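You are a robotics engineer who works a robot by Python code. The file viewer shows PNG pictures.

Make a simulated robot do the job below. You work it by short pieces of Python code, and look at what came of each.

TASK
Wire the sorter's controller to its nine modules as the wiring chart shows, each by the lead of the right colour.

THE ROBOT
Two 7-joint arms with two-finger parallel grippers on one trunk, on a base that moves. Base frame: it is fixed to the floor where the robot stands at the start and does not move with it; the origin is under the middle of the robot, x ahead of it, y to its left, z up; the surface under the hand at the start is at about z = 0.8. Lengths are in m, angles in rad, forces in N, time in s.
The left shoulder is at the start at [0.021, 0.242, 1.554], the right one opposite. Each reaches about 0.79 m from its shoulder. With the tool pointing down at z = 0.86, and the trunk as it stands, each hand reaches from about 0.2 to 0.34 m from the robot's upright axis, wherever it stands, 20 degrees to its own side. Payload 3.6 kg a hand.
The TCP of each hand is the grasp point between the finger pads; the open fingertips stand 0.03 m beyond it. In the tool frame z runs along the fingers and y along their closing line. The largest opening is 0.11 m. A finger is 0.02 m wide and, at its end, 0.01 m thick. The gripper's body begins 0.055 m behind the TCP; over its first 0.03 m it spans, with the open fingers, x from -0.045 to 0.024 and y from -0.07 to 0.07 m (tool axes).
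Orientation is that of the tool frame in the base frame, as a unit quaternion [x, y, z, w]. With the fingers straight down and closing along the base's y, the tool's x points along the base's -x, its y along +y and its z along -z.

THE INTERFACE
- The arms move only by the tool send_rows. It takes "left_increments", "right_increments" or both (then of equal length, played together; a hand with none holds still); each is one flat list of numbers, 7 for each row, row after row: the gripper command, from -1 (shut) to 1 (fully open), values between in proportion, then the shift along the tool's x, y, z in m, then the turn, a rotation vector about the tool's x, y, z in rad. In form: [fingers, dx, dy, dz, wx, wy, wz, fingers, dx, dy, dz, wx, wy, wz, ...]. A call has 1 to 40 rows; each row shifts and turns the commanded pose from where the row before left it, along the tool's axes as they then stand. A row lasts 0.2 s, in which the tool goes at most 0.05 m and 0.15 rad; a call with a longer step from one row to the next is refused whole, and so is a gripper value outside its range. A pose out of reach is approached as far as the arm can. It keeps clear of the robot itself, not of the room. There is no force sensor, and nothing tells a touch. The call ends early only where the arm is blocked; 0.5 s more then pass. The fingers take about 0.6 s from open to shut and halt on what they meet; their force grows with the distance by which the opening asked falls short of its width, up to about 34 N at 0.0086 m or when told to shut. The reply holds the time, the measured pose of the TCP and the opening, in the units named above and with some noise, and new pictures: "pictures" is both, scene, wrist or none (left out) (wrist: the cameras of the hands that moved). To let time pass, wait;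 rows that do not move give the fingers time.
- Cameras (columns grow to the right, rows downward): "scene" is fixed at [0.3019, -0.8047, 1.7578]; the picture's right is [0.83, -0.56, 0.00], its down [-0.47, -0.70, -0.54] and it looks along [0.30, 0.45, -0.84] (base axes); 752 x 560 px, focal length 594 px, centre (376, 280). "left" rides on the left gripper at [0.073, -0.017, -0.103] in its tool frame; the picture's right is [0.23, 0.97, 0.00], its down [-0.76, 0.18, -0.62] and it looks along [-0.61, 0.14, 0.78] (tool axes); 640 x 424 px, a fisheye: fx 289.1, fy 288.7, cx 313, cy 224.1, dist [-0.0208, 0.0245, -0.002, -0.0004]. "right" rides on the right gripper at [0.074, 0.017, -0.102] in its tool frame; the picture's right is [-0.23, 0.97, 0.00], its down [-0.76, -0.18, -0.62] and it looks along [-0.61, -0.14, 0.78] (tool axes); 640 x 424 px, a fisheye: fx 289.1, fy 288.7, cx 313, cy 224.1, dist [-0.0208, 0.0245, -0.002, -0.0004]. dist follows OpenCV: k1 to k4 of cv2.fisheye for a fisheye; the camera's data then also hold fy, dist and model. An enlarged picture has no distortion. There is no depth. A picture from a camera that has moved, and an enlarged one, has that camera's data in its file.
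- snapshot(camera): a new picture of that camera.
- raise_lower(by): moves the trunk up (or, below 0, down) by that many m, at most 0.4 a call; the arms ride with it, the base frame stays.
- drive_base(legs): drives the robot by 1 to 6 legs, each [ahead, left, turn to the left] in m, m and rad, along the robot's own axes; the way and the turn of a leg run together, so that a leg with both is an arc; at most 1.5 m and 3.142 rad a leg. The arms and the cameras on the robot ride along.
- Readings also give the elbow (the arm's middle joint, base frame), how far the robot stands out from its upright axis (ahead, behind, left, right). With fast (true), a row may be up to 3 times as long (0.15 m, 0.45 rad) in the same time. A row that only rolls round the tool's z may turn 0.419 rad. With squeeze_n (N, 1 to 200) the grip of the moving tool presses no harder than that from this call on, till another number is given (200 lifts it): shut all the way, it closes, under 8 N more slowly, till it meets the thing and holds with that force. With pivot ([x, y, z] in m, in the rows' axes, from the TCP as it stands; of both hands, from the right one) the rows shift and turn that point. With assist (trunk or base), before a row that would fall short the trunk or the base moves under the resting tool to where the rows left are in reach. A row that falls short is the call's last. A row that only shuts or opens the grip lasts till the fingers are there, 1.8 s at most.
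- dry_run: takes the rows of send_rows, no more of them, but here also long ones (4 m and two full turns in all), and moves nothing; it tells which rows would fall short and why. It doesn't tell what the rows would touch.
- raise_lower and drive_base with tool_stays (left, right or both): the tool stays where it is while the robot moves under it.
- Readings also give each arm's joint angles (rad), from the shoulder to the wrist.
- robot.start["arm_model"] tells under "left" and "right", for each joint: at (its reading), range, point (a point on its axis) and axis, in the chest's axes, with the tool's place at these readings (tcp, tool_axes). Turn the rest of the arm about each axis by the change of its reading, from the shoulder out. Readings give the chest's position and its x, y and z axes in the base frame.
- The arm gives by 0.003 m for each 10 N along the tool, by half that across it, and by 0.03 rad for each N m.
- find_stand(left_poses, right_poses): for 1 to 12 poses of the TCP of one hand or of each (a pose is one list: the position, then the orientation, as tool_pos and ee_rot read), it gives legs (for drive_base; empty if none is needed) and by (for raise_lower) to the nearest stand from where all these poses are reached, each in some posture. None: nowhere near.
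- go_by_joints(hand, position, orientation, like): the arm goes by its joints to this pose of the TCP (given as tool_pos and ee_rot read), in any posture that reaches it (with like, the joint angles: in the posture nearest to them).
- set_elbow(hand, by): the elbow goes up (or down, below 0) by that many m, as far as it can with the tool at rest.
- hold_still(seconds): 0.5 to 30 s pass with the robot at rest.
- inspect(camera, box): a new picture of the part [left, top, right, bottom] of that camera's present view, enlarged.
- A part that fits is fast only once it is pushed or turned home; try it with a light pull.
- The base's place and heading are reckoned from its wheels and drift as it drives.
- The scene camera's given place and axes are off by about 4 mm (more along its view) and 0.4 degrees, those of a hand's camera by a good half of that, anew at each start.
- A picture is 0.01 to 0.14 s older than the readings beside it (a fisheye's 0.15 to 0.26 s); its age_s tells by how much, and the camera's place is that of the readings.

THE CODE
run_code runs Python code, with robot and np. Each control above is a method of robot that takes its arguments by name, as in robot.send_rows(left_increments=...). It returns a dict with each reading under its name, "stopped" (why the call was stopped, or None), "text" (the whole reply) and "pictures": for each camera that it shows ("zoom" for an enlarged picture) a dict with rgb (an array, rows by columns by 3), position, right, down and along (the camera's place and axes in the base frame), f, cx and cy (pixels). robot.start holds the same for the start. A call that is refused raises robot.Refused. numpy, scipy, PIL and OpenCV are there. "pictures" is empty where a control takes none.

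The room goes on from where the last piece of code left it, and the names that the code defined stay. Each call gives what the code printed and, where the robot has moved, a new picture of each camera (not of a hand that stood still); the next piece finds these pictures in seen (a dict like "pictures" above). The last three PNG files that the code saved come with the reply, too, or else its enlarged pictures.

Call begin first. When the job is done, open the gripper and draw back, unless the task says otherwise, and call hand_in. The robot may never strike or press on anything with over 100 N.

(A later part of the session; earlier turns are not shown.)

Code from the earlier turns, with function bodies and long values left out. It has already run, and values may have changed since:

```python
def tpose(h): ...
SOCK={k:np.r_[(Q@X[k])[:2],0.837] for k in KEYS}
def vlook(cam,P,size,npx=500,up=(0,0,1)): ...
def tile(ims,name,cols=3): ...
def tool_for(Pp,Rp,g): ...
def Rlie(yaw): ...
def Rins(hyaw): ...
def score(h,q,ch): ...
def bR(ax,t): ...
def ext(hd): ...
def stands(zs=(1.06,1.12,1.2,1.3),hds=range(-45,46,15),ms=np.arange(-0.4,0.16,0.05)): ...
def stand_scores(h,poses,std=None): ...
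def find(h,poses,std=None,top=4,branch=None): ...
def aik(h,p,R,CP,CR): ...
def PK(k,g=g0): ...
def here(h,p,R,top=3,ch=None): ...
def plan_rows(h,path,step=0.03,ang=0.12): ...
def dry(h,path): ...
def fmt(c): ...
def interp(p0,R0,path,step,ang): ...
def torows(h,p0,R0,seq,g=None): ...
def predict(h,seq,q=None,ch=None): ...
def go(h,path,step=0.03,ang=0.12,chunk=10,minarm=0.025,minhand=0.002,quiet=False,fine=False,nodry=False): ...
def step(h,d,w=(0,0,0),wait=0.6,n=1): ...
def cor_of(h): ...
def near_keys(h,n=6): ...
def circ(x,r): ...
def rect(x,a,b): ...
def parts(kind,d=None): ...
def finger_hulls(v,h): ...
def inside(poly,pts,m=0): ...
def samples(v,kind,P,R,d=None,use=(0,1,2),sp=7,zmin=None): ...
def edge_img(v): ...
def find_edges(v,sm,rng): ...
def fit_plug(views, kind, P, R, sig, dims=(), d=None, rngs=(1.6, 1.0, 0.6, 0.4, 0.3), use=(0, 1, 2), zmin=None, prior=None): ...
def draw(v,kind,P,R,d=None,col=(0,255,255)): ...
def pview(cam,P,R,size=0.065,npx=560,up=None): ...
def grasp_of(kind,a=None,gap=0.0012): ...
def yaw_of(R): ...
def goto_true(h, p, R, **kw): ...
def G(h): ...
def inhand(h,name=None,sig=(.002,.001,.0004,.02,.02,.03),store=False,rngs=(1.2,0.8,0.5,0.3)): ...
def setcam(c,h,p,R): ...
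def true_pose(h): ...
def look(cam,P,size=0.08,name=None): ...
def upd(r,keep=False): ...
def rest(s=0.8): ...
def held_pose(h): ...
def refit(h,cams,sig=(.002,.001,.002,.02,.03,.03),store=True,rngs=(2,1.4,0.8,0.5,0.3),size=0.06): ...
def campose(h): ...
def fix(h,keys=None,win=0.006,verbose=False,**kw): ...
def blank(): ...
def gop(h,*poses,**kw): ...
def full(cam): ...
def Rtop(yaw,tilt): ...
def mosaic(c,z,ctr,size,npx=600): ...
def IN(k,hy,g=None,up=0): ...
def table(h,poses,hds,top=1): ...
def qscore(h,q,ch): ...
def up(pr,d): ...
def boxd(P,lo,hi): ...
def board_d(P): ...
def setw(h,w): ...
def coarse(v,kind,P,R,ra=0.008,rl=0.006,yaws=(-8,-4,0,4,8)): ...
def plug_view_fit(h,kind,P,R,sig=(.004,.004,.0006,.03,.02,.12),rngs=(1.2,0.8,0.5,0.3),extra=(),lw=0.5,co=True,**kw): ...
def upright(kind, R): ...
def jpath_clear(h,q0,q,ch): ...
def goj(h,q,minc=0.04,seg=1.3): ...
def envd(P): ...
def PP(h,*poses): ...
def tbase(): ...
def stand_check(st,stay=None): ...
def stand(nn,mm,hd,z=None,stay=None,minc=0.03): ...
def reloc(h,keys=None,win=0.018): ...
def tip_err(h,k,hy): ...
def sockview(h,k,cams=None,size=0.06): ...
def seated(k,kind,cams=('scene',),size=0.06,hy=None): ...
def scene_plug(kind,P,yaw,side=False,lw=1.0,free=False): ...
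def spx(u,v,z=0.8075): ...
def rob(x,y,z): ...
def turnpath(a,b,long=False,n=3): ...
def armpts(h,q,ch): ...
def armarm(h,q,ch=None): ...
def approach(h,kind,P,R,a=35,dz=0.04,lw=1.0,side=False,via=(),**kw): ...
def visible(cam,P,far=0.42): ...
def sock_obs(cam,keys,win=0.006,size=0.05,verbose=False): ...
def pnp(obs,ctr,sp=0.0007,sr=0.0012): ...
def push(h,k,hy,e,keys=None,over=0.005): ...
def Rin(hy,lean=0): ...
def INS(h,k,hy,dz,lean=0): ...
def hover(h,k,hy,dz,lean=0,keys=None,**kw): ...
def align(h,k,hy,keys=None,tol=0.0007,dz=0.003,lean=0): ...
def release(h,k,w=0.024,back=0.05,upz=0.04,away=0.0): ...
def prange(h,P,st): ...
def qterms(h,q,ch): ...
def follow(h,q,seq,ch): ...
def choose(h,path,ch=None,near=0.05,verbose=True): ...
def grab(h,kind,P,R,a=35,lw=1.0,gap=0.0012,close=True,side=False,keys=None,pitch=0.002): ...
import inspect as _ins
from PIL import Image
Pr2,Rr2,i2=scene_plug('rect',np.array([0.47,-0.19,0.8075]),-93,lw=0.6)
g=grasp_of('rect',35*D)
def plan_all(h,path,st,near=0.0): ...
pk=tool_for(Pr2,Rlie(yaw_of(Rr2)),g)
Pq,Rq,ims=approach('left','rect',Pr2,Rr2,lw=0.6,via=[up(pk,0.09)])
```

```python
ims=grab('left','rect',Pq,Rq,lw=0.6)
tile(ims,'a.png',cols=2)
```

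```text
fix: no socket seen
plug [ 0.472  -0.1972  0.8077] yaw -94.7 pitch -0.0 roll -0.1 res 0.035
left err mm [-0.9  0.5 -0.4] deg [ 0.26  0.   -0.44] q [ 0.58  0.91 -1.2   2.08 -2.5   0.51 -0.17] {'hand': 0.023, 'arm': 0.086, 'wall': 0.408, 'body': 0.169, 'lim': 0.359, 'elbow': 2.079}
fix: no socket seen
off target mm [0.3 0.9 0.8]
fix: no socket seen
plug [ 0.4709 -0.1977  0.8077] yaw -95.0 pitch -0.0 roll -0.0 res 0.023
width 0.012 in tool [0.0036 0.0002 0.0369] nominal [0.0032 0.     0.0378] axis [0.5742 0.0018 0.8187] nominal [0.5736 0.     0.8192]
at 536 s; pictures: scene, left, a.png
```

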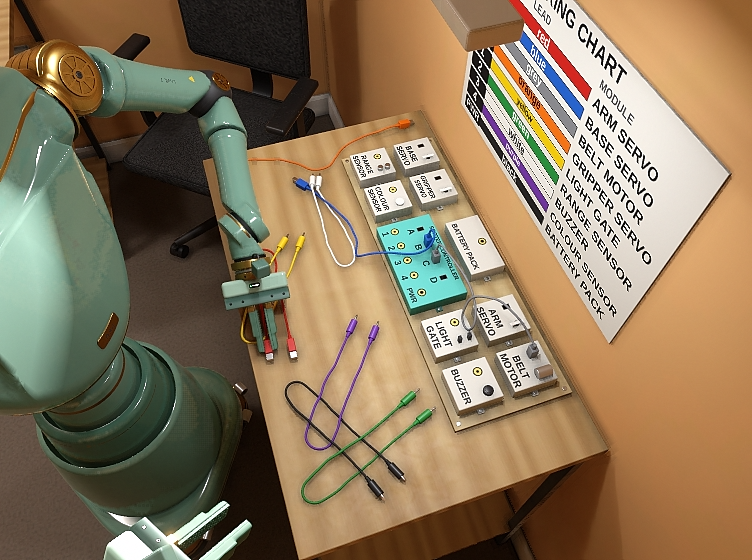

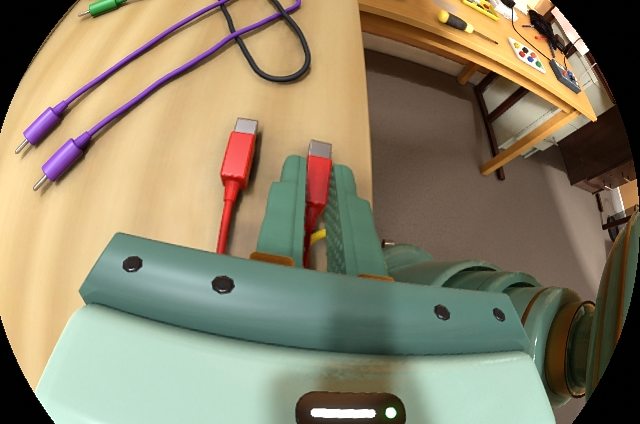

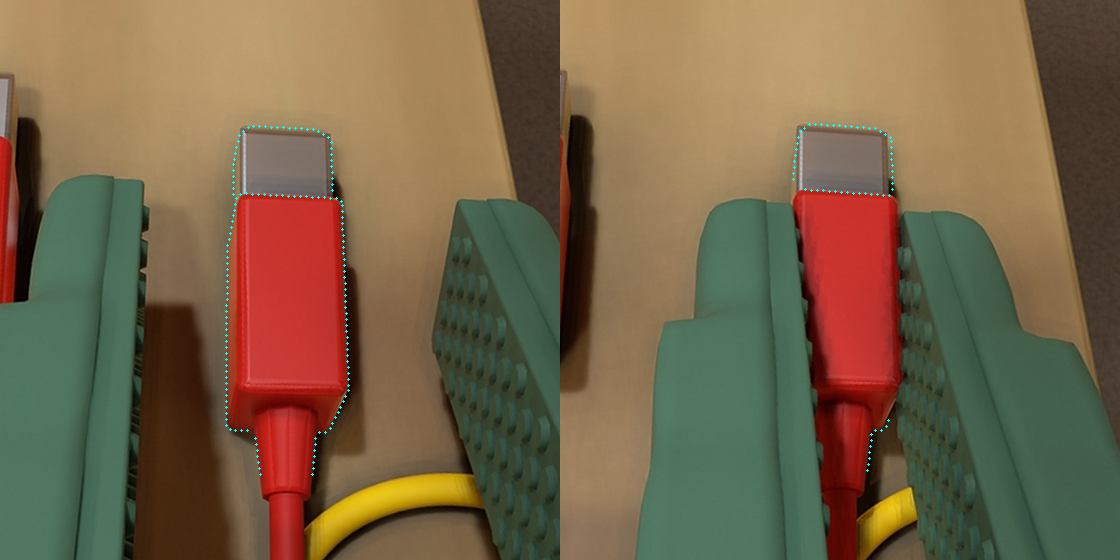

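```python
P,R=held_pose('left')
gop('left',(P+[0,0,0.025],R),(P+[0.005,-0.12,0.03],R),step=0.02)
rest()
r=robot.inspect(camera='scene',box=[200,200,400,420]); 
Image.fromarray(r['pictures']['zoom']['rgb']).save('a.png')
v=vlook('right',np.array([0.52,-0.1,0.81]),0.4,700); Image.fromarray(v['rgb']).save('b.png')
```

```text
left err mm [-1.6 -0.1 -1.2] deg [-0.48 -0.25 -0.07] q [ 0.75  0.55 -1.2   1.89 -2.61  0.75 -0.15] {'hand': 0.051, 'arm': 0.111, 'wall': 0.393, 'body': 0.182, 'lim': 0.251, 'elbow': 1.888}
at 539 s; pictures: scene, left, a.png, b.png
```

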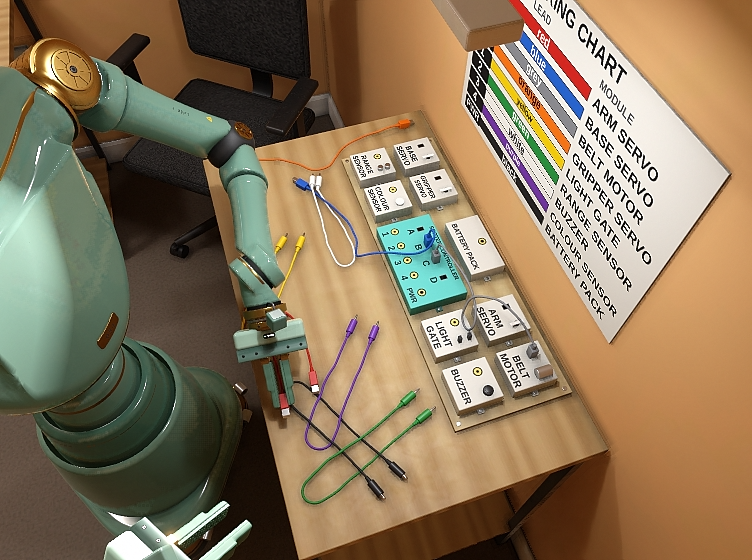

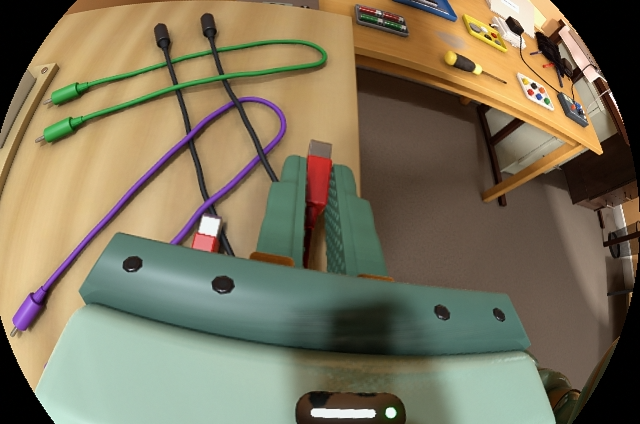

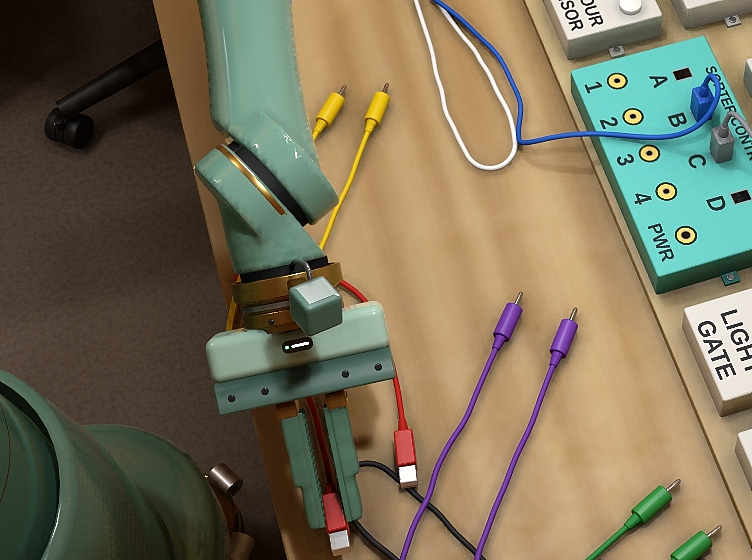

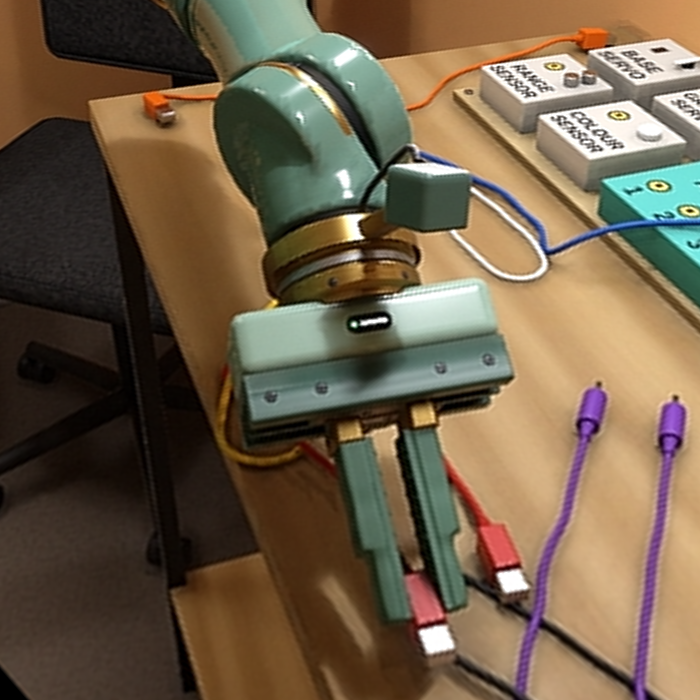

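```python
P,R=held_pose('left')
gop('left',(np.array([0.52,-0.33,0.90]),R),(np.array([0.62,-0.28,0.93]),Rlie(-92)),step=0.025)
rest()
r=robot.inspect(camera='scene',box=[200,200,400,420]); 
Image.fromarray(r['pictures']['zoom']['rgb']).save('a.png')
v=vlook('right',np.array([0.52,-0.15,0.81]),0.4,700); Image.fromarray(v['rgb']).save('b.png')
```

```text
left err mm [-0.   1.2  1.7] deg [0.05 0.37 0.35] q [ 1.03  0.75 -1.09  1.78 -2.03  0.82 -0.49] {'hand': 0.139, 'arm': 0.19, 'wall': 0.282, 'body': 0.228, 'lim': 0.733, 'elbow': 1.78}
at 547 s; pictures: scene, left, a.png, b.png
```

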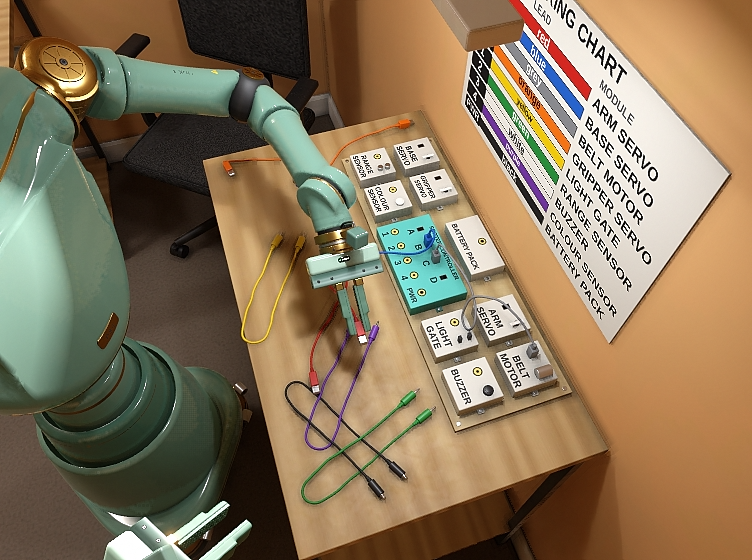

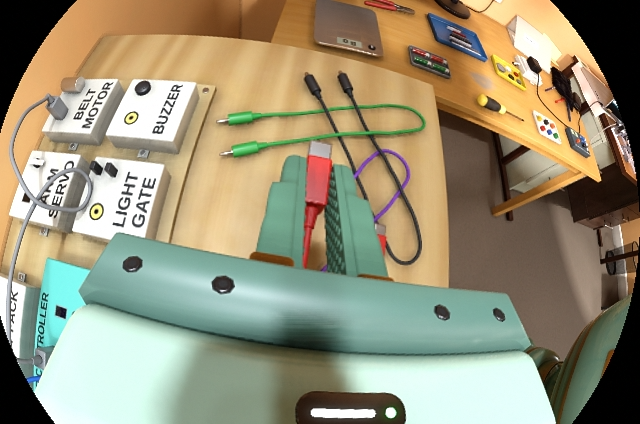

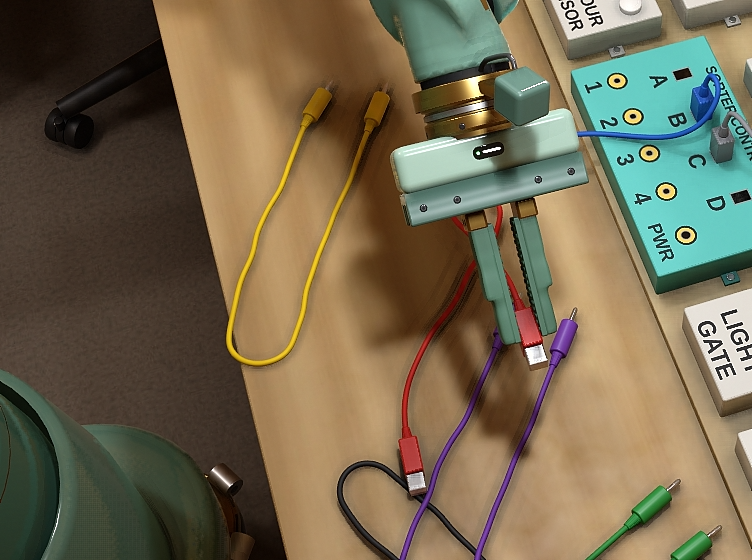

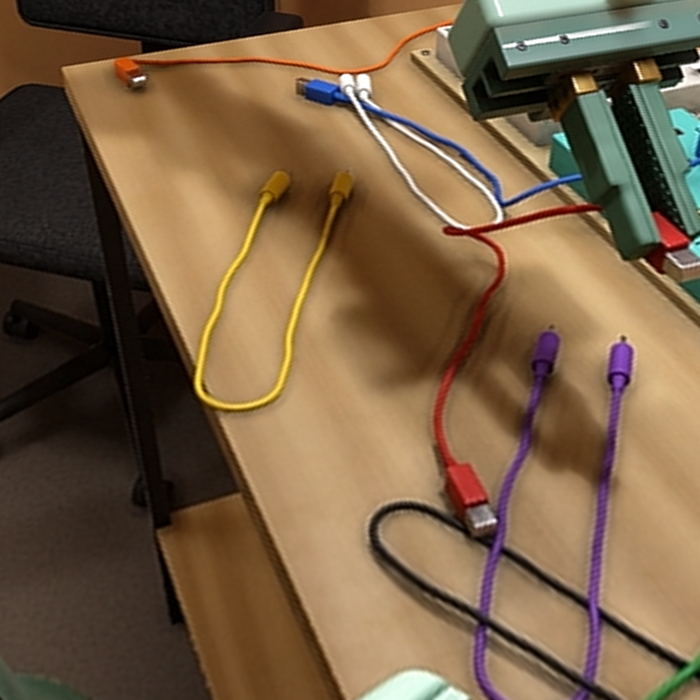

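```python
cur=tpose('left'); mid=tool_for(np.array([0.66,-0.18,0.97]),Rlie(-90),G('left')); end=tool_for(np.array([0.66,-0.05,0.95]),Rins(-90),G('left'))
pth=[mid]+turnpath(mid,end,False,4)
print(predict('left',interp(*cur,pth,.04,.15))); print(dry('left',pth))
for tgt in [(0.62,0.20,0.92),(0.62,0.26,0.92),(0.66,0.26,0.92)]:
    p2=pth+PP('left',(tgt,Rins(-90))); print(tgt,predict('left',interp(*cur,p2,.04,.15))); print(dry('left',p2))
```

```text
(True, array([ 0.8045,  1.2218, -0.6881,  1.9697, -1.9195,  1.3382,  2.2766]), {'hand': 0.145, 'arm': 0.156, 'wall': 0.248, 'body': 0.238, 'lim': 0.447, 'elbow': 1.824})
every row is in reach
(0.62, 0.2, 0.92) (True, array([ 0.6309,  1.9707, -1.1661,  1.8815, -0.7762,  0.9074,  1.1992]), {'hand': 0.145, 'arm': 0.156, 'wall': 0.248, 'body': 0.238, 'lim': 0.447, 'elbow': 1.824})
every row is in reach
(0.62, 0.26, 0.92) (True, array([ 0.676 ,  1.9948, -1.2852,  1.7263, -0.7146,  1.0619,  0.9509]), {'hand': 0.145, 'arm': 0.156, 'wall': 0.248, 'body': 0.238, 'lim': 0.447, 'elbow': 1.726})
every row is in reach
(0.66, 0.26, 0.92) (True, array([ 0.5804,  1.8973, -1.1294,  1.5691, -0.7677,  1.1549,  0.9676]), {'hand': 0.145, 'arm': 0.154, 'wall': 0.248, 'body': 0.238, 'lim': 0.447, 'elbow': 1.569})
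every row is in reach
at 547 s; pictures: scene
```

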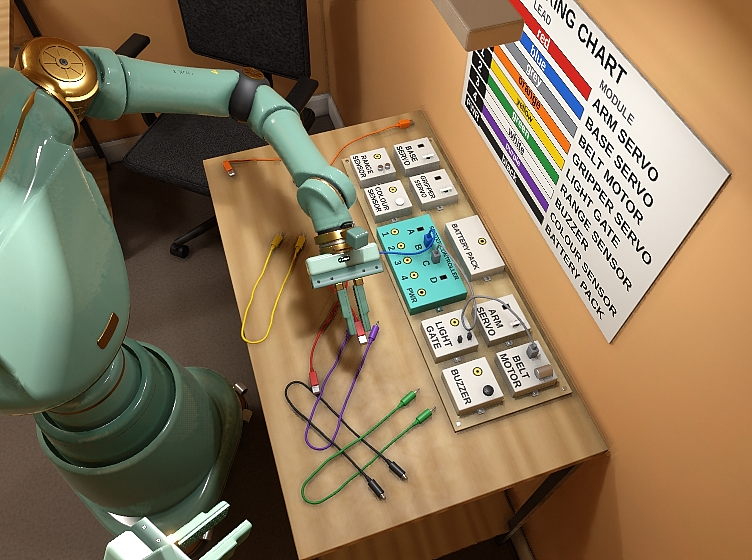

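```python
go('left',pth)
rest()
def zs(box,name='a.png'):
    r=robot.inspect(camera='scene',box=box); Image.fromarray(r['pictures']['zoom']['rgb']).save(name)
zs([220,200,440,420])
v=vlook('right',np.array([0.60,-0.15,0.86]),0.4,700); Image.fromarray(v['rgb']).save('b.png')
```

```text
left err mm [2.  1.  1.1] deg [ 0.21 -0.2   0.05] q [ 0.79  1.22 -0.67  1.96 -1.93  1.35  2.27] {'hand': 0.153, 'arm': 0.153, 'wall': 0.246, 'body': 0.267, 'lim': 0.548, 'elbow': 1.965}
at 556 s; pictures: scene, left, a.png, b.png
```

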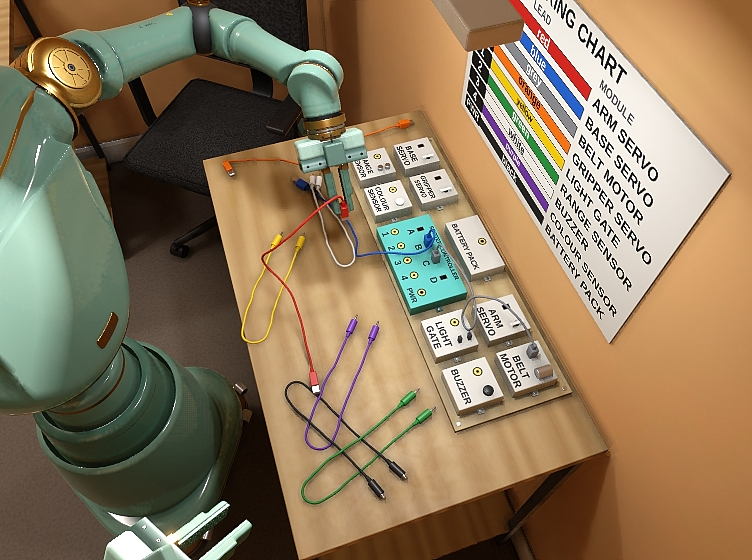

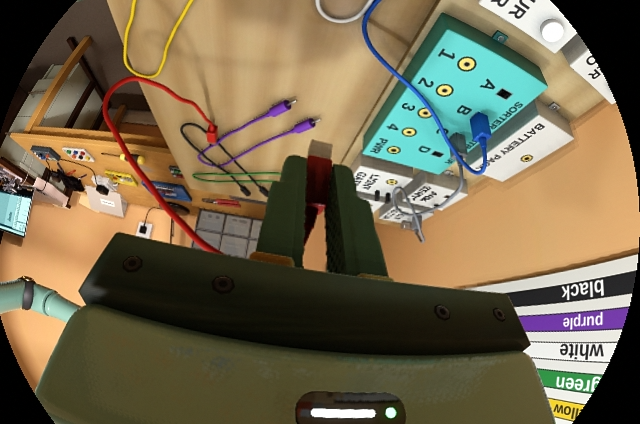

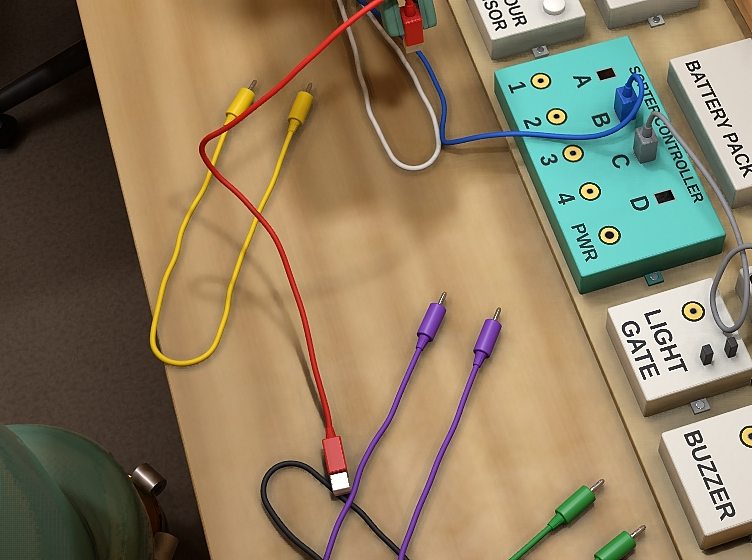

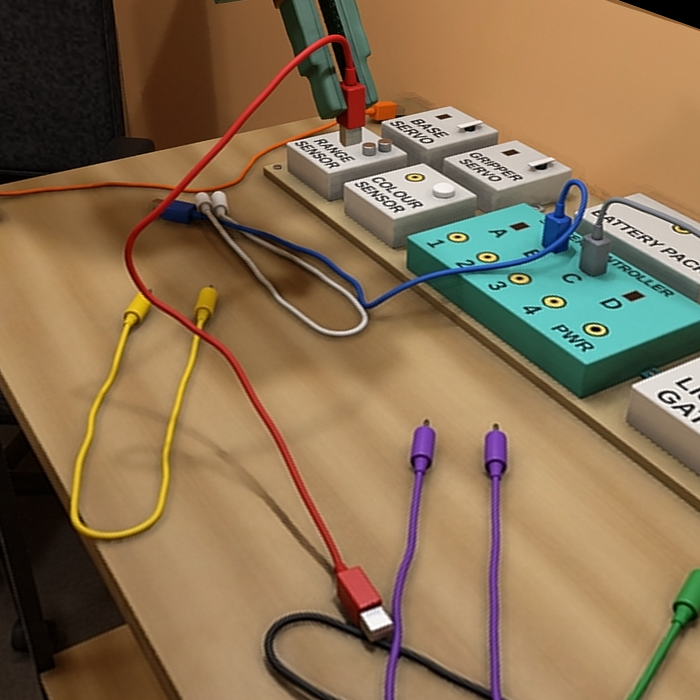

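```python
gop('left',(np.array([0.63,0.20,0.92]),Rins(-90)),step=0.025)
rest()
zs([220,150,440,370])
```

```text
left err mm [ 0.9 -1.4  0.3] deg [0.09 0.07 0.13] q [ 0.66  1.95 -1.16  1.85 -0.83  0.95  1.23] {'hand': 0.17, 'arm': 0.192, 'wall': 0.277, 'body': 0.274, 'lim': 0.62, 'elbow': 1.848}
at 560 s; pictures: scene, left, a.png
```

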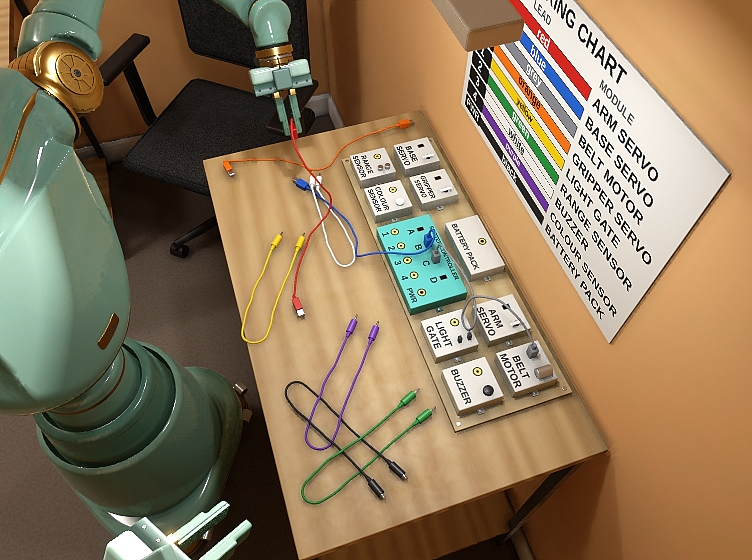

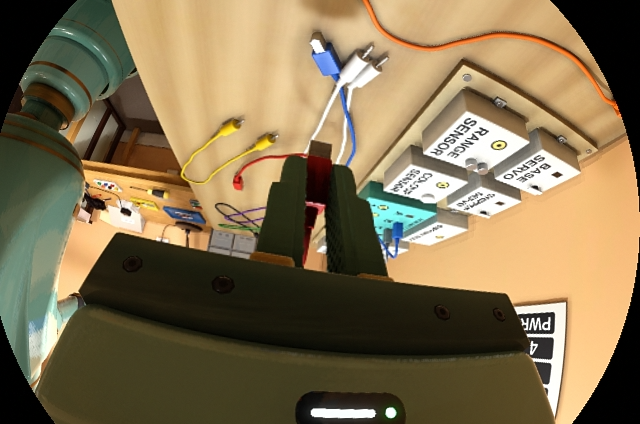

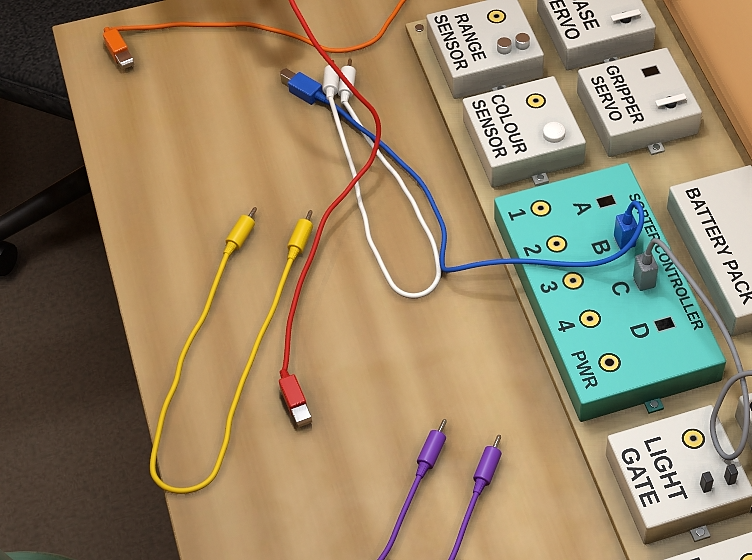

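```python
gop('left',(np.array([0.70,0.08,0.95]),Rins(-90)),(np.array([0.78,-0.01,0.92]),Rins(-90)),step=0.03)
rest(); fix('left',verbose=True)
o=refit('left',['left','scene'],sig=(0.002,0.001,0.002,0.02,0.01,0.03),store=False)
tile(o,'a.png',cols=2)
```

```text
left err mm [-1.9  1.6 -1.2] deg [-0.34 -0.14 -0.09] q [ 0.94  1.06 -0.72  1.39 -1.89  1.5   1.76] {'hand': 0.109, 'arm': 0.109, 'wall': 0.132, 'body': 0.258, 'lim': 0.972, 'elbow': 1.393}
1 0.97 [ 1.6 -2. ]; A 0.99 [ 1.7 -2. ]; 2 0.97 [ 1.6 -2.2]; 3 0.62 [ 1.6 -2.4]; 4 0.97 [ 1.5 -2.6]; batt 0.94 [ 2.1 -2.4]; 
fix left ['1', 'A', '2', '4', 'batt'] [-1.6  1.3 -0.5  1.1 -0.3  0.6] res 0.02
refit: shift mm [-0.17  0.61 -0.1 ] turn deg [ 0.2  0.6 -0.1] res 0.039 in tool [ 0.0035 -0.0004  0.0368]
at 564 s; pictures: scene, left, a.png
```

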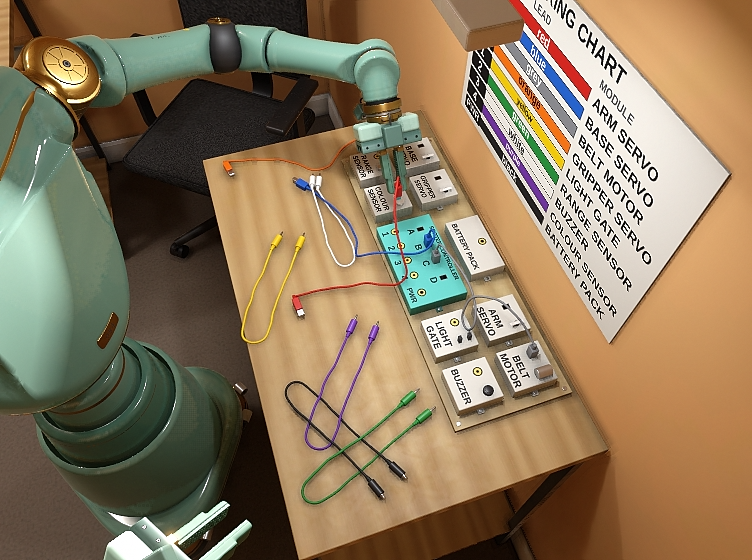

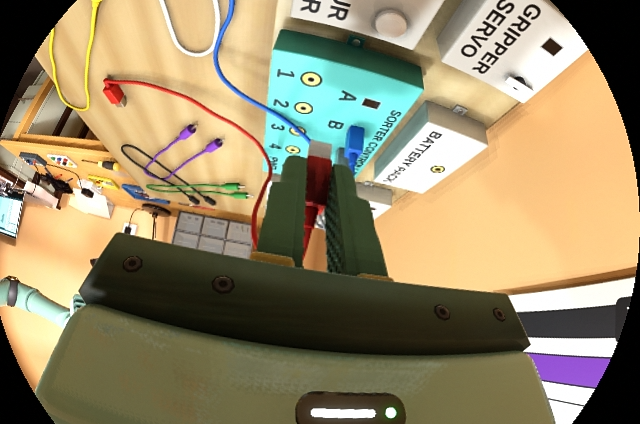

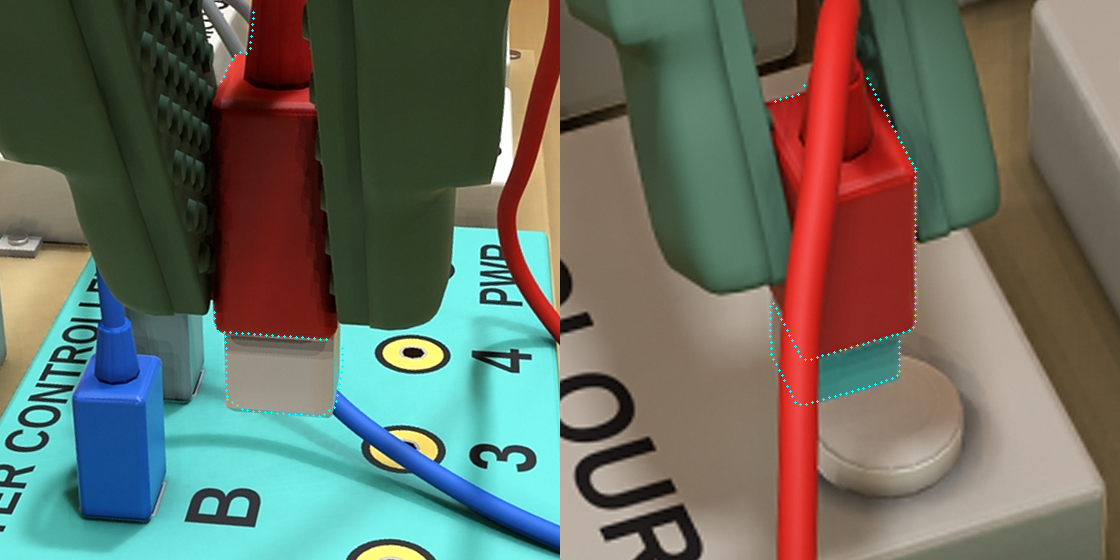

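```python
o=refit('left',['left','scene'],sig=(0.002,0.001,0.002,0.02,0.01,0.03),store=True)
o=refit('left',['left'],sig=(0.0001,0.001,0.0001,0.005,0.002,0.01),store=True)
KA=['1','2','batt']
hover('left','A',-90,0.035,keys=KA)
hover('left','A',-90,0.012,keys=KA)
ims=sockview('left','A',['left','scene'])
tile(ims,'a.png',cols=3)
```

```text
refit: shift mm [-0.17  0.62 -0.1 ] turn deg [ 0.2  0.6 -0. ] res 0.039 in tool [ 0.0035 -0.0004  0.0368]
refit: shift mm [-0.   -0.12 -0.01] turn deg [-0.  0. -0.] res 0.045 in tool [ 0.0034 -0.0003  0.0368]
fix left ['1', '2', 'batt'] [-1.1  1.1 -1.1  0.6  0.4  0.1] res 0.02
tip off socket mm [ 0.83 -0.75 35.3 ] tilt/turn deg [0.3 0.2 0. ]
fix left ['1', '2', 'batt'] [-1.5 -0.2  0.4 -0.4 -1.  -0.9] res 0.02
tip off socket mm [ 0.    0.76 12.75] tilt/turn deg [-0.3 -0.1 -0. ]
at 567 s; pictures: scene, left, a.png
```

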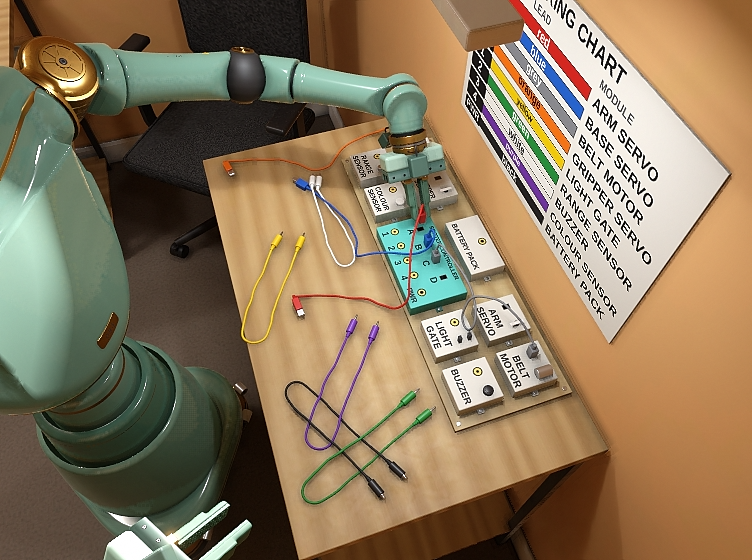

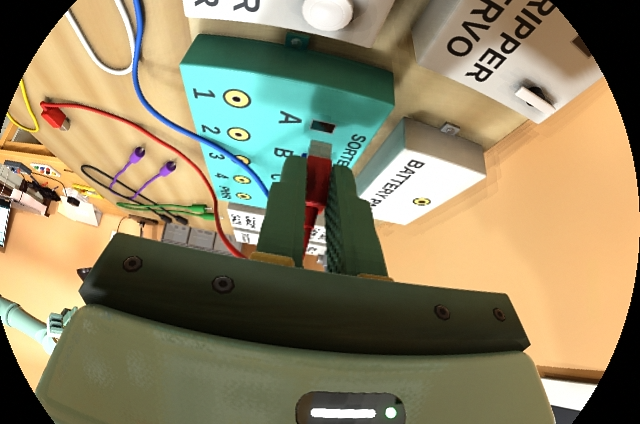

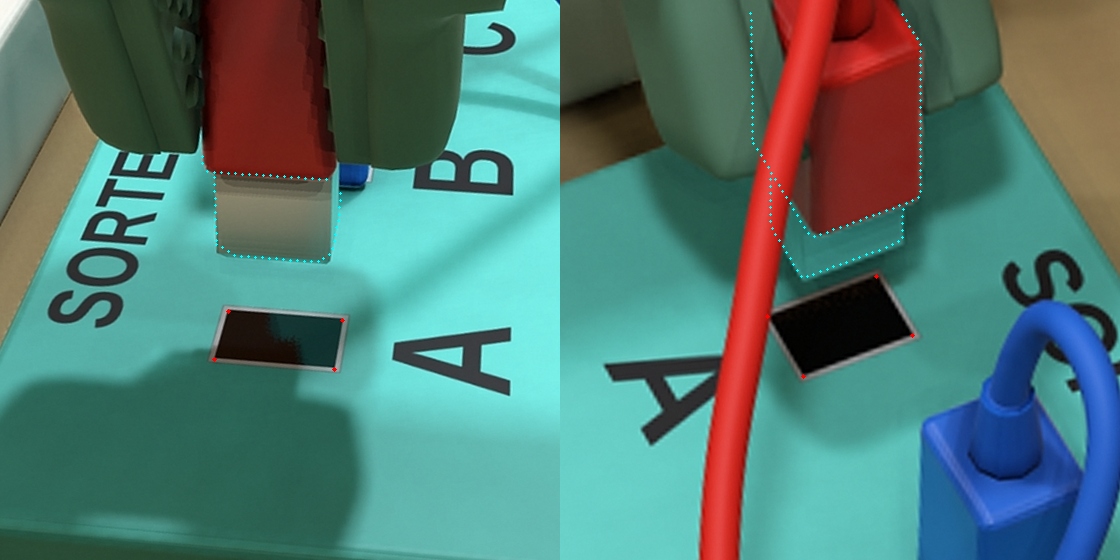

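```python
e=align('left','A',-90,KA)
push('left','A',-90,e,KA)
rest(0.5); fix('left',KA); tip_err('left','A',-90)
ims=sockview('left','A',['left','scene'])
tile(ims,'a.png',cols=3)
```

```text
fix left ['1', '2', 'batt'] [-1.3 -0.2 -0.9 -0.5 -1.5 -1.5] res 0.03
tip off socket mm [-0.76 -1.    3.24] tilt/turn deg [ 0.1 -0.3  0.1]
fix left ['1', '2', 'batt'] [-0.9  0.7  0.3  0.  -1.  -0.3] res 0.04
tip off socket mm [ 0.42 -0.07  2.1 ] tilt/turn deg [ 0.   0.2 -0. ]
fix left ['1', '2', 'batt'] [-0.   0.  -0.6  0.2 -0.3 -0.1] res 0.03
  asked -4.5 tip off socket mm [ 0.25 -0.3  -3.14] tilt/turn deg [-0.3  0.3 -0.1]
fix left ['1', '2', 'batt'] [-0.8  0.3 -0.9  0.2  0.1 -0.1] res 0.01
  asked -12.8 tip off socket mm [ 0.21 -0.48 -7.96] tilt/turn deg [-0.5  0.2 -0. ]
fix left ['1', '2', 'batt'] [-1.3  1.2 -1.  -0.  -1.4 -0.5] res 0.03
  asked -17.8 tip off socket mm [  0.22  -0.41 -12.77] tilt/turn deg [-0.5  0.2 -0. ]
fix left ['1', '2', 'batt'] [-2.4  1.9 -1.   0.2 -0.9 -0.5] res 0.04
  asked -10.8 tip off socket mm [  0.16  -0.38 -12.8 ] tilt/turn deg [-0.   0.3 -0. ]
  after light pull: moved -0.03 mm
fix left ['1', '2', 'batt'] [-1.3  0.4 -0.6 -0.2 -0.2 -0.4] res 0.02
tip off socket mm [  0.2   -0.25 -12.66] tilt/turn deg [-0.1  0.3 -0.1]
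at 576 s; pictures: scene, left, a.png
```

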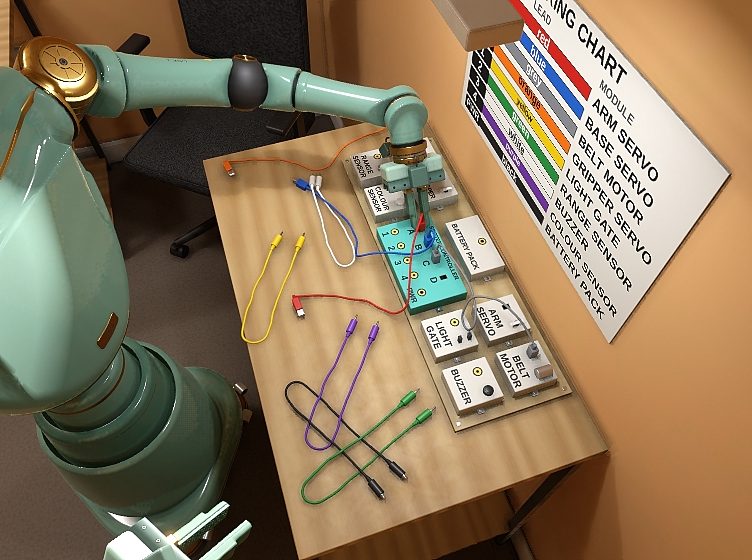

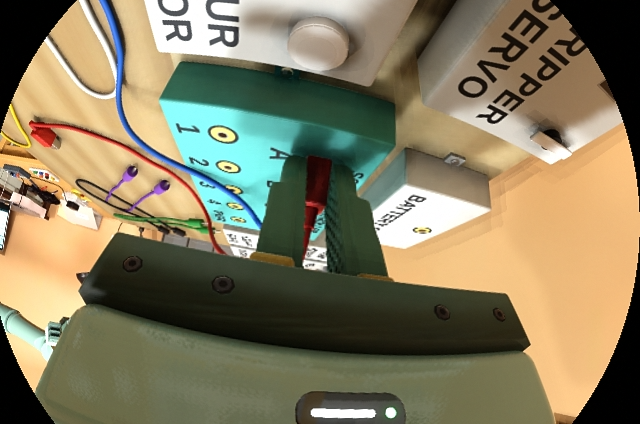

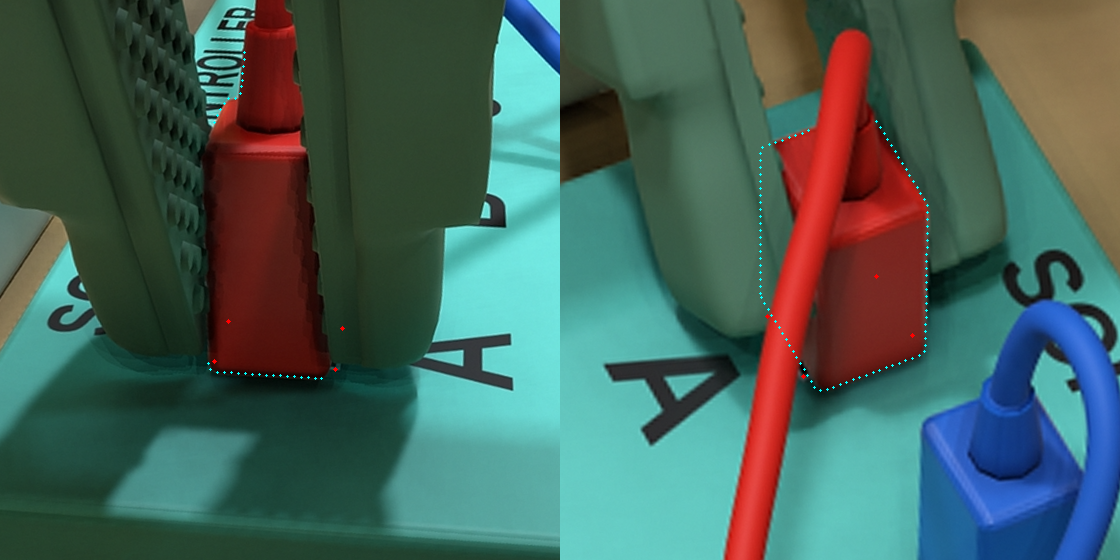

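```python
release('left','A')
ims=[]
PO2,RO2,i=scene_plug('rect',spx(230,169),-90,lw=0.6); ims.append(i)
PO2s,RO2s,i=scene_plug('rect',spx(230,169),-90,lw=0.6,side=True); ims.append(i)
PR3,RR3,i=scene_plug('rect',spx(299,308),-90,lw=0.6); ims.append(i)
PB3,RB3,i=scene_plug('rect',spx(297,181),115,lw=0.6); ims.append(i)
tile(ims,'a.png',cols=2)
```

```text
width 0.024 [0.8167 0.0051 0.951 ]
plug [0.488  0.2616 0.8075] yaw -78.6 pitch -0.2 roll -0.3 res 0.034
plug [0.4875 0.2635 0.8075] yaw -79.1 pitch -0.7 roll 81.7 res 0.043
plug [ 0.5435 -0.1268  0.8075] yaw -85.4 pitch 0.9 roll -0.2 res 0.047
plug [0.6203 0.1852 0.8076] yaw 124.5 pitch -0.8 roll 8.4 res 0.070
at 580 s; pictures: scene, left, a.png
```

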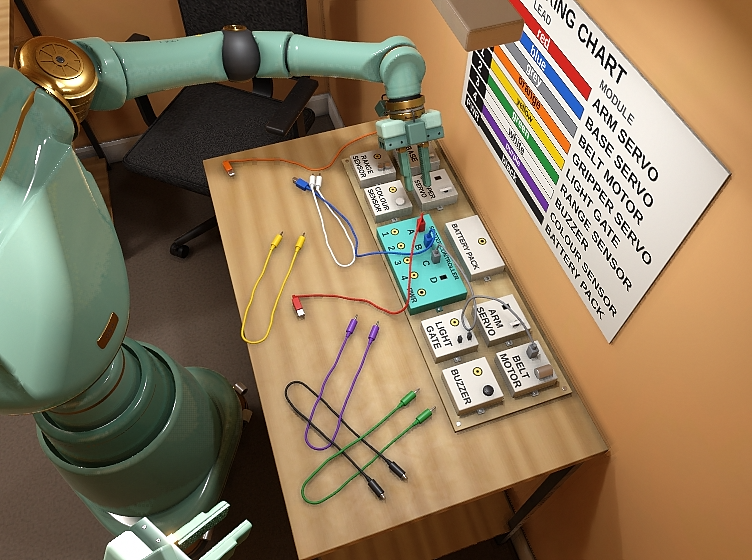

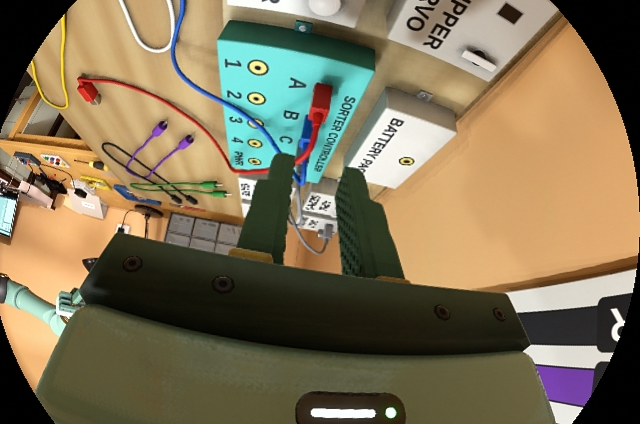

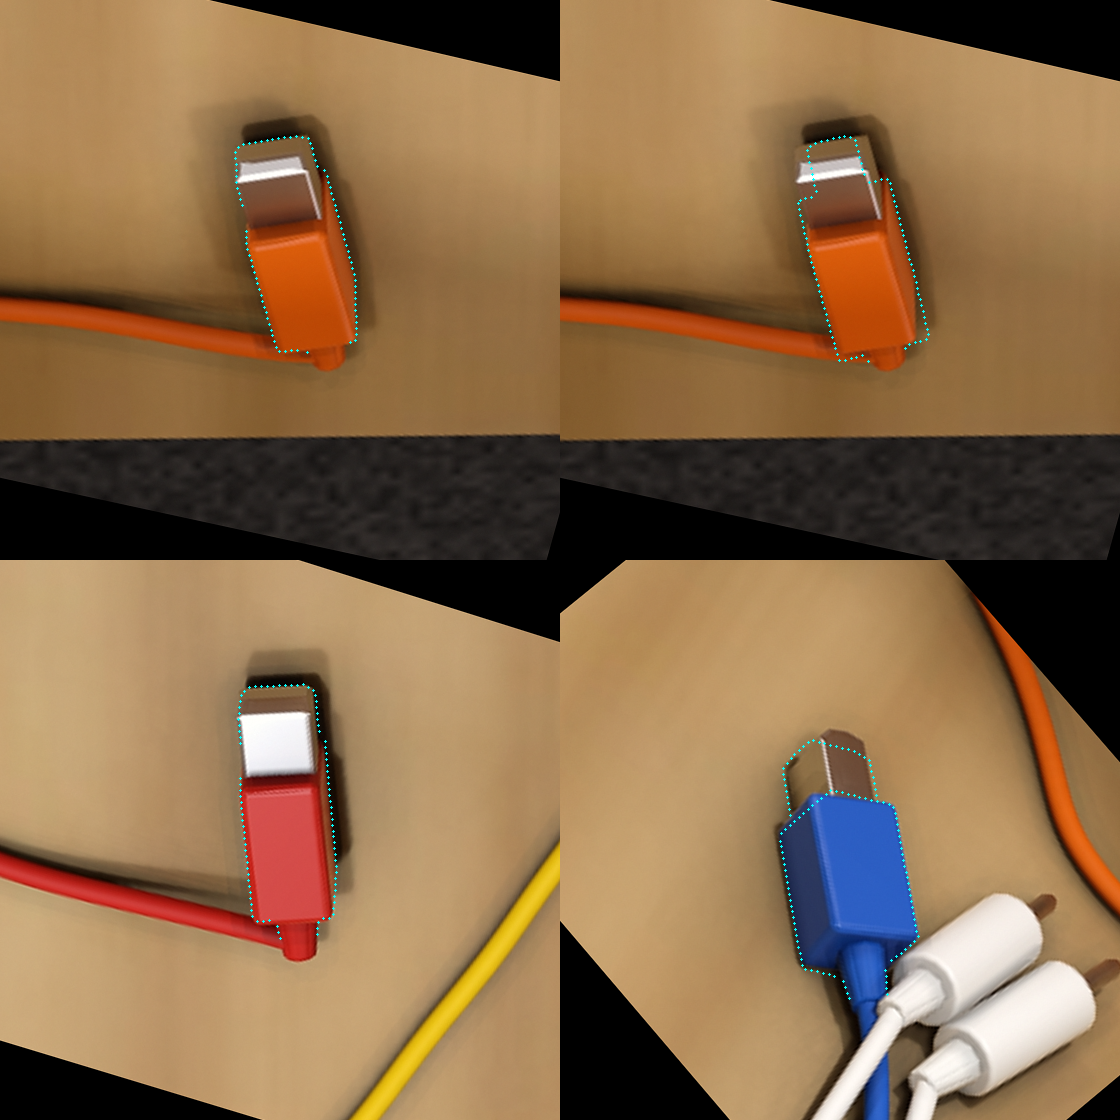

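```python
pk=tool_for(PO2,Rlie(yaw_of(RO2)),g)
insg=tool_for(SOCK['grip'],Rin(-88,1.8),g)
hds=[-45,-30,-15,0,15,30]
print('both'); table('left',[pk,up(pk,0.06),insg],hds)
print('pick'); table('left',[pk,up(pk,0.08)],hds)
print('ins'); table('left',[insg,up(insg,0.08)],hds)
```

```text
both
   left [('+', [0.1, -0.0, -45.0, 1.12], 1.32), ('-', [0.1, -0.0, -45.0, 1.12], 1.11)]
   left [('+', [0.14, -0.04, -30.0, 1.12], 1.32), ('-', [0.14, -0.04, -30.0, 1.12], 1.32)]
   left [('+', [0.16, -0.08, -15.0, 1.06], 1.17), ('-', [0.16, -0.08, -15.0, 1.06], 1.17)]
   left [('+', [0.21, -0.08, 0.0, 1.06], 0.89), ('-', [0.21, -0.08, 0.0, 1.06], 0.89)]
   left [('+', [0.16, -0.32, 15.0, 1.06], -9.0), ('-', [0.16, -0.32, 15.0, 1.06], -9.0)]
   left [('+', [0.14, -0.32, 30.0, 1.06], -9.0), ('-', [0.14, -0.32, 30.0, 1.06], -9.0)]
pick
   left [('+', [-0.1, 0.12, -45.0, 1.2], 2.19), ('-', [-0.05, 0.08, -45.0, 1.3], 2.16)]
   left [('+', [-0.0, 0.04, -30.0, 1.3], 2.2), ('-', [-0.0, 0.04, -30.0, 1.3], 2.2)]
   left [('+', [0.1, -0.0, -15.0, 1.3], 2.2), ('-', [0.05, 0.04, -15.0, 1.3], 2.2)]
   left [('+', [0.15, -0.0, 0.0, 1.3], 2.2), ('-', [0.15, -0.0, 0.0, 1.3], 2.2)]
   left [('+', [0.16, -0.12, 15.0, 1.2], 2.2), ('-', [0.16, -0.0, 15.0, 1.3], 2.2)]
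   left [('+', [0.14, -0.16, 30.0, 1.06], 2.2), ('-', [0.1, 0.12, 30.0, 1.2], 1.91)]
ins
   left [('+', [0.13, 0.12, -45.0, 1.12], 1.75), ('-', [0.13, -0.0, -45.0, 1.12], 1.75)]
   left [('+', [0.14, -0.0, -30.0, 1.06], 1.75), ('-', [0.14, -0.0, -30.0, 1.06], 1.75)]
   left [('+', [0.16, -0.0, -15.0, 1.06], 1.4), ('-', [0.16, -0.0, -15.0, 1.06], 1.4)]
   left [('+', [0.21, -0.04, 0.0, 1.06], 1.03), ('-', [0.21, -0.04, 0.0, 1.06], 1.03)]
   left [('+', [0.16, -0.32, 15.0, 1.06], -9.0), ('-', [0.16, -0.32, 15.0, 1.06], -9.0)]
   left [('+', [0.14, -0.32, 30.0, 1.06], -9.0), ('-', [0.14, -0.32, 30.0, 1.06], -9.0)]
at 580 s; pictures: none, as the robot has not moved
```

```python
def show(h,path,st,tag=''):
    o=plan_all(h,path,st); print(st,tag,len(o))
    for b in (1,-1):
        for x in [x for x in o if x[2][5]*b>0][:1]: print('   ',x[1],np.round(x[2],2),np.round(x[3],2))
    return o
mid=tool_for(np.array([0.66,0.20,0.95]),Rlie(-80),g); end=tool_for(np.array([0.80,0.10,0.93]),Rin(-88,1.8),g)
for st in [(0.137,-0.04,-30,1.12),(0.137,-0.07,-30,1.12),(0.137,0.0,-30,1.12),(0.125,0.0,-42,1.12)]:
  for long in (False,True):
    show('left',[up(pk,0.04),pk,up(pk,0.05),mid]+turnpath(mid,end,long,4)+[up(insg,0.04),insg],st,long)
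```

```text
(0.137, -0.04, -30, 1.12) False 22
    (0.75, 'lim', 0.08) [-0.88  0.31  1.24  2.02 -1.76  1.99 -2.19] [ 1.09  0.91 -0.47  0.87 -2.2   1.8   1.27]
    (-1, 'fail', 0.65) [ 2.86  1.04  1.63  2.02 -1.79 -1.59  0.2 ] [ 2.66  0.35  2.29  1.86 -1.57 -1.29  2.97]
(0.137, -0.04, -30, 1.12) True 22
    (0.27, 'lim', 0.96) [1.93 0.89 2.02 2.02 0.36 2.31 1.74] [1.98 0.42 2.47 0.87 0.81 1.57 0.48]
    (1.23, 'lim', 0.85) [ 2.09  0.94  1.97  2.02 -1.25 -2.13  0.23] [ 1.73  0.26  1.89  0.87 -0.55 -2.   -1.53]
(0.137, -0.07, -30, 1.12) False 17
    (0.75, 'lim', 0.08) [-0.88  0.35  1.28  1.91 -1.79  2.08 -2.3 ] [ 1.08  0.92 -0.39  0.82 -2.26  1.87  1.17]
    (-1, 'fail', 0.65) [ 2.7   1.07  1.66  1.91 -1.68 -1.77  0.26] [ 2.65  0.4   2.22  1.81 -1.57 -1.36  2.97]
(0.137, -0.07, -30, 1.12) True 17
    (0.17, 'lim', 0.96) [1.94 0.96 1.99 1.91 0.31 2.35 1.76] [1.98 0.5  2.51 0.82 0.73 1.59 0.46]
    (1.28, 'elb', 0.96) [ 2.11  1.    1.93  1.91 -1.26 -2.18  0.3 ] [ 1.7   0.33  1.85  0.82 -0.49 -2.05 -1.51]
(0.137, 0.0, -30, 1.12) False 26
    (0.75, 'lim', 0.08) [-0.88  0.28  1.18  2.16 -1.73  1.87 -2.05] [ 1.12  0.86 -0.53  0.91 -2.18  1.75  1.37]
    (-1, 'fail', 0.65) [ 2.77  0.99  1.73  2.16 -1.74 -1.51  0.09] [ 2.68  0.3   2.38  1.91 -1.57 -1.19  2.97]
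(0.137, 0.0, -30, 1.12) True 26
    (0.42, 'lim', 0.96) [1.92 0.8  2.06 2.16 0.44 2.27 1.71] [1.97 0.32 2.42 0.91 0.91 1.56 0.5 ]
    (0.94, 'lim', 0.12) [ 2.22  0.89  1.97  2.16 -1.36 -1.92  0.1 ] [ 1.84  0.22  2.12  0.91 -0.89 -1.78 -1.63]
(0.125, 0.0, -42, 1.12) False 17
    (0.71, 'lim', 0.08) [-0.89  0.07  1.37  2.03 -1.8   2.07 -2.26] [ 0.69  1.    0.08  1.03 -2.38  1.91  1.28]
    (-1, 'fail', 0.69) [ 2.59  1.19  1.55  2.03 -1.47 -1.93  0.13] [ 2.94  0.56  2.23  1.92 -1.82 -0.93  2.97]
(0.125, 0.0, -42, 1.12) True 17
    (0.47, 'lim', 0.23) [2.04 1.15 1.9  2.03 0.36 2.24 1.74] [2.07 0.59 2.38 1.03 0.84 1.55 0.39]
    (1.15, 'lim', 0.23) [ 2.31  1.18  1.74  2.03 -1.33 -2.08  0.16] [ 1.76  0.41  1.91  1.03 -0.57 -2.02 -1.61]
at 580 s; pictures: none, as the robot has not moved
```

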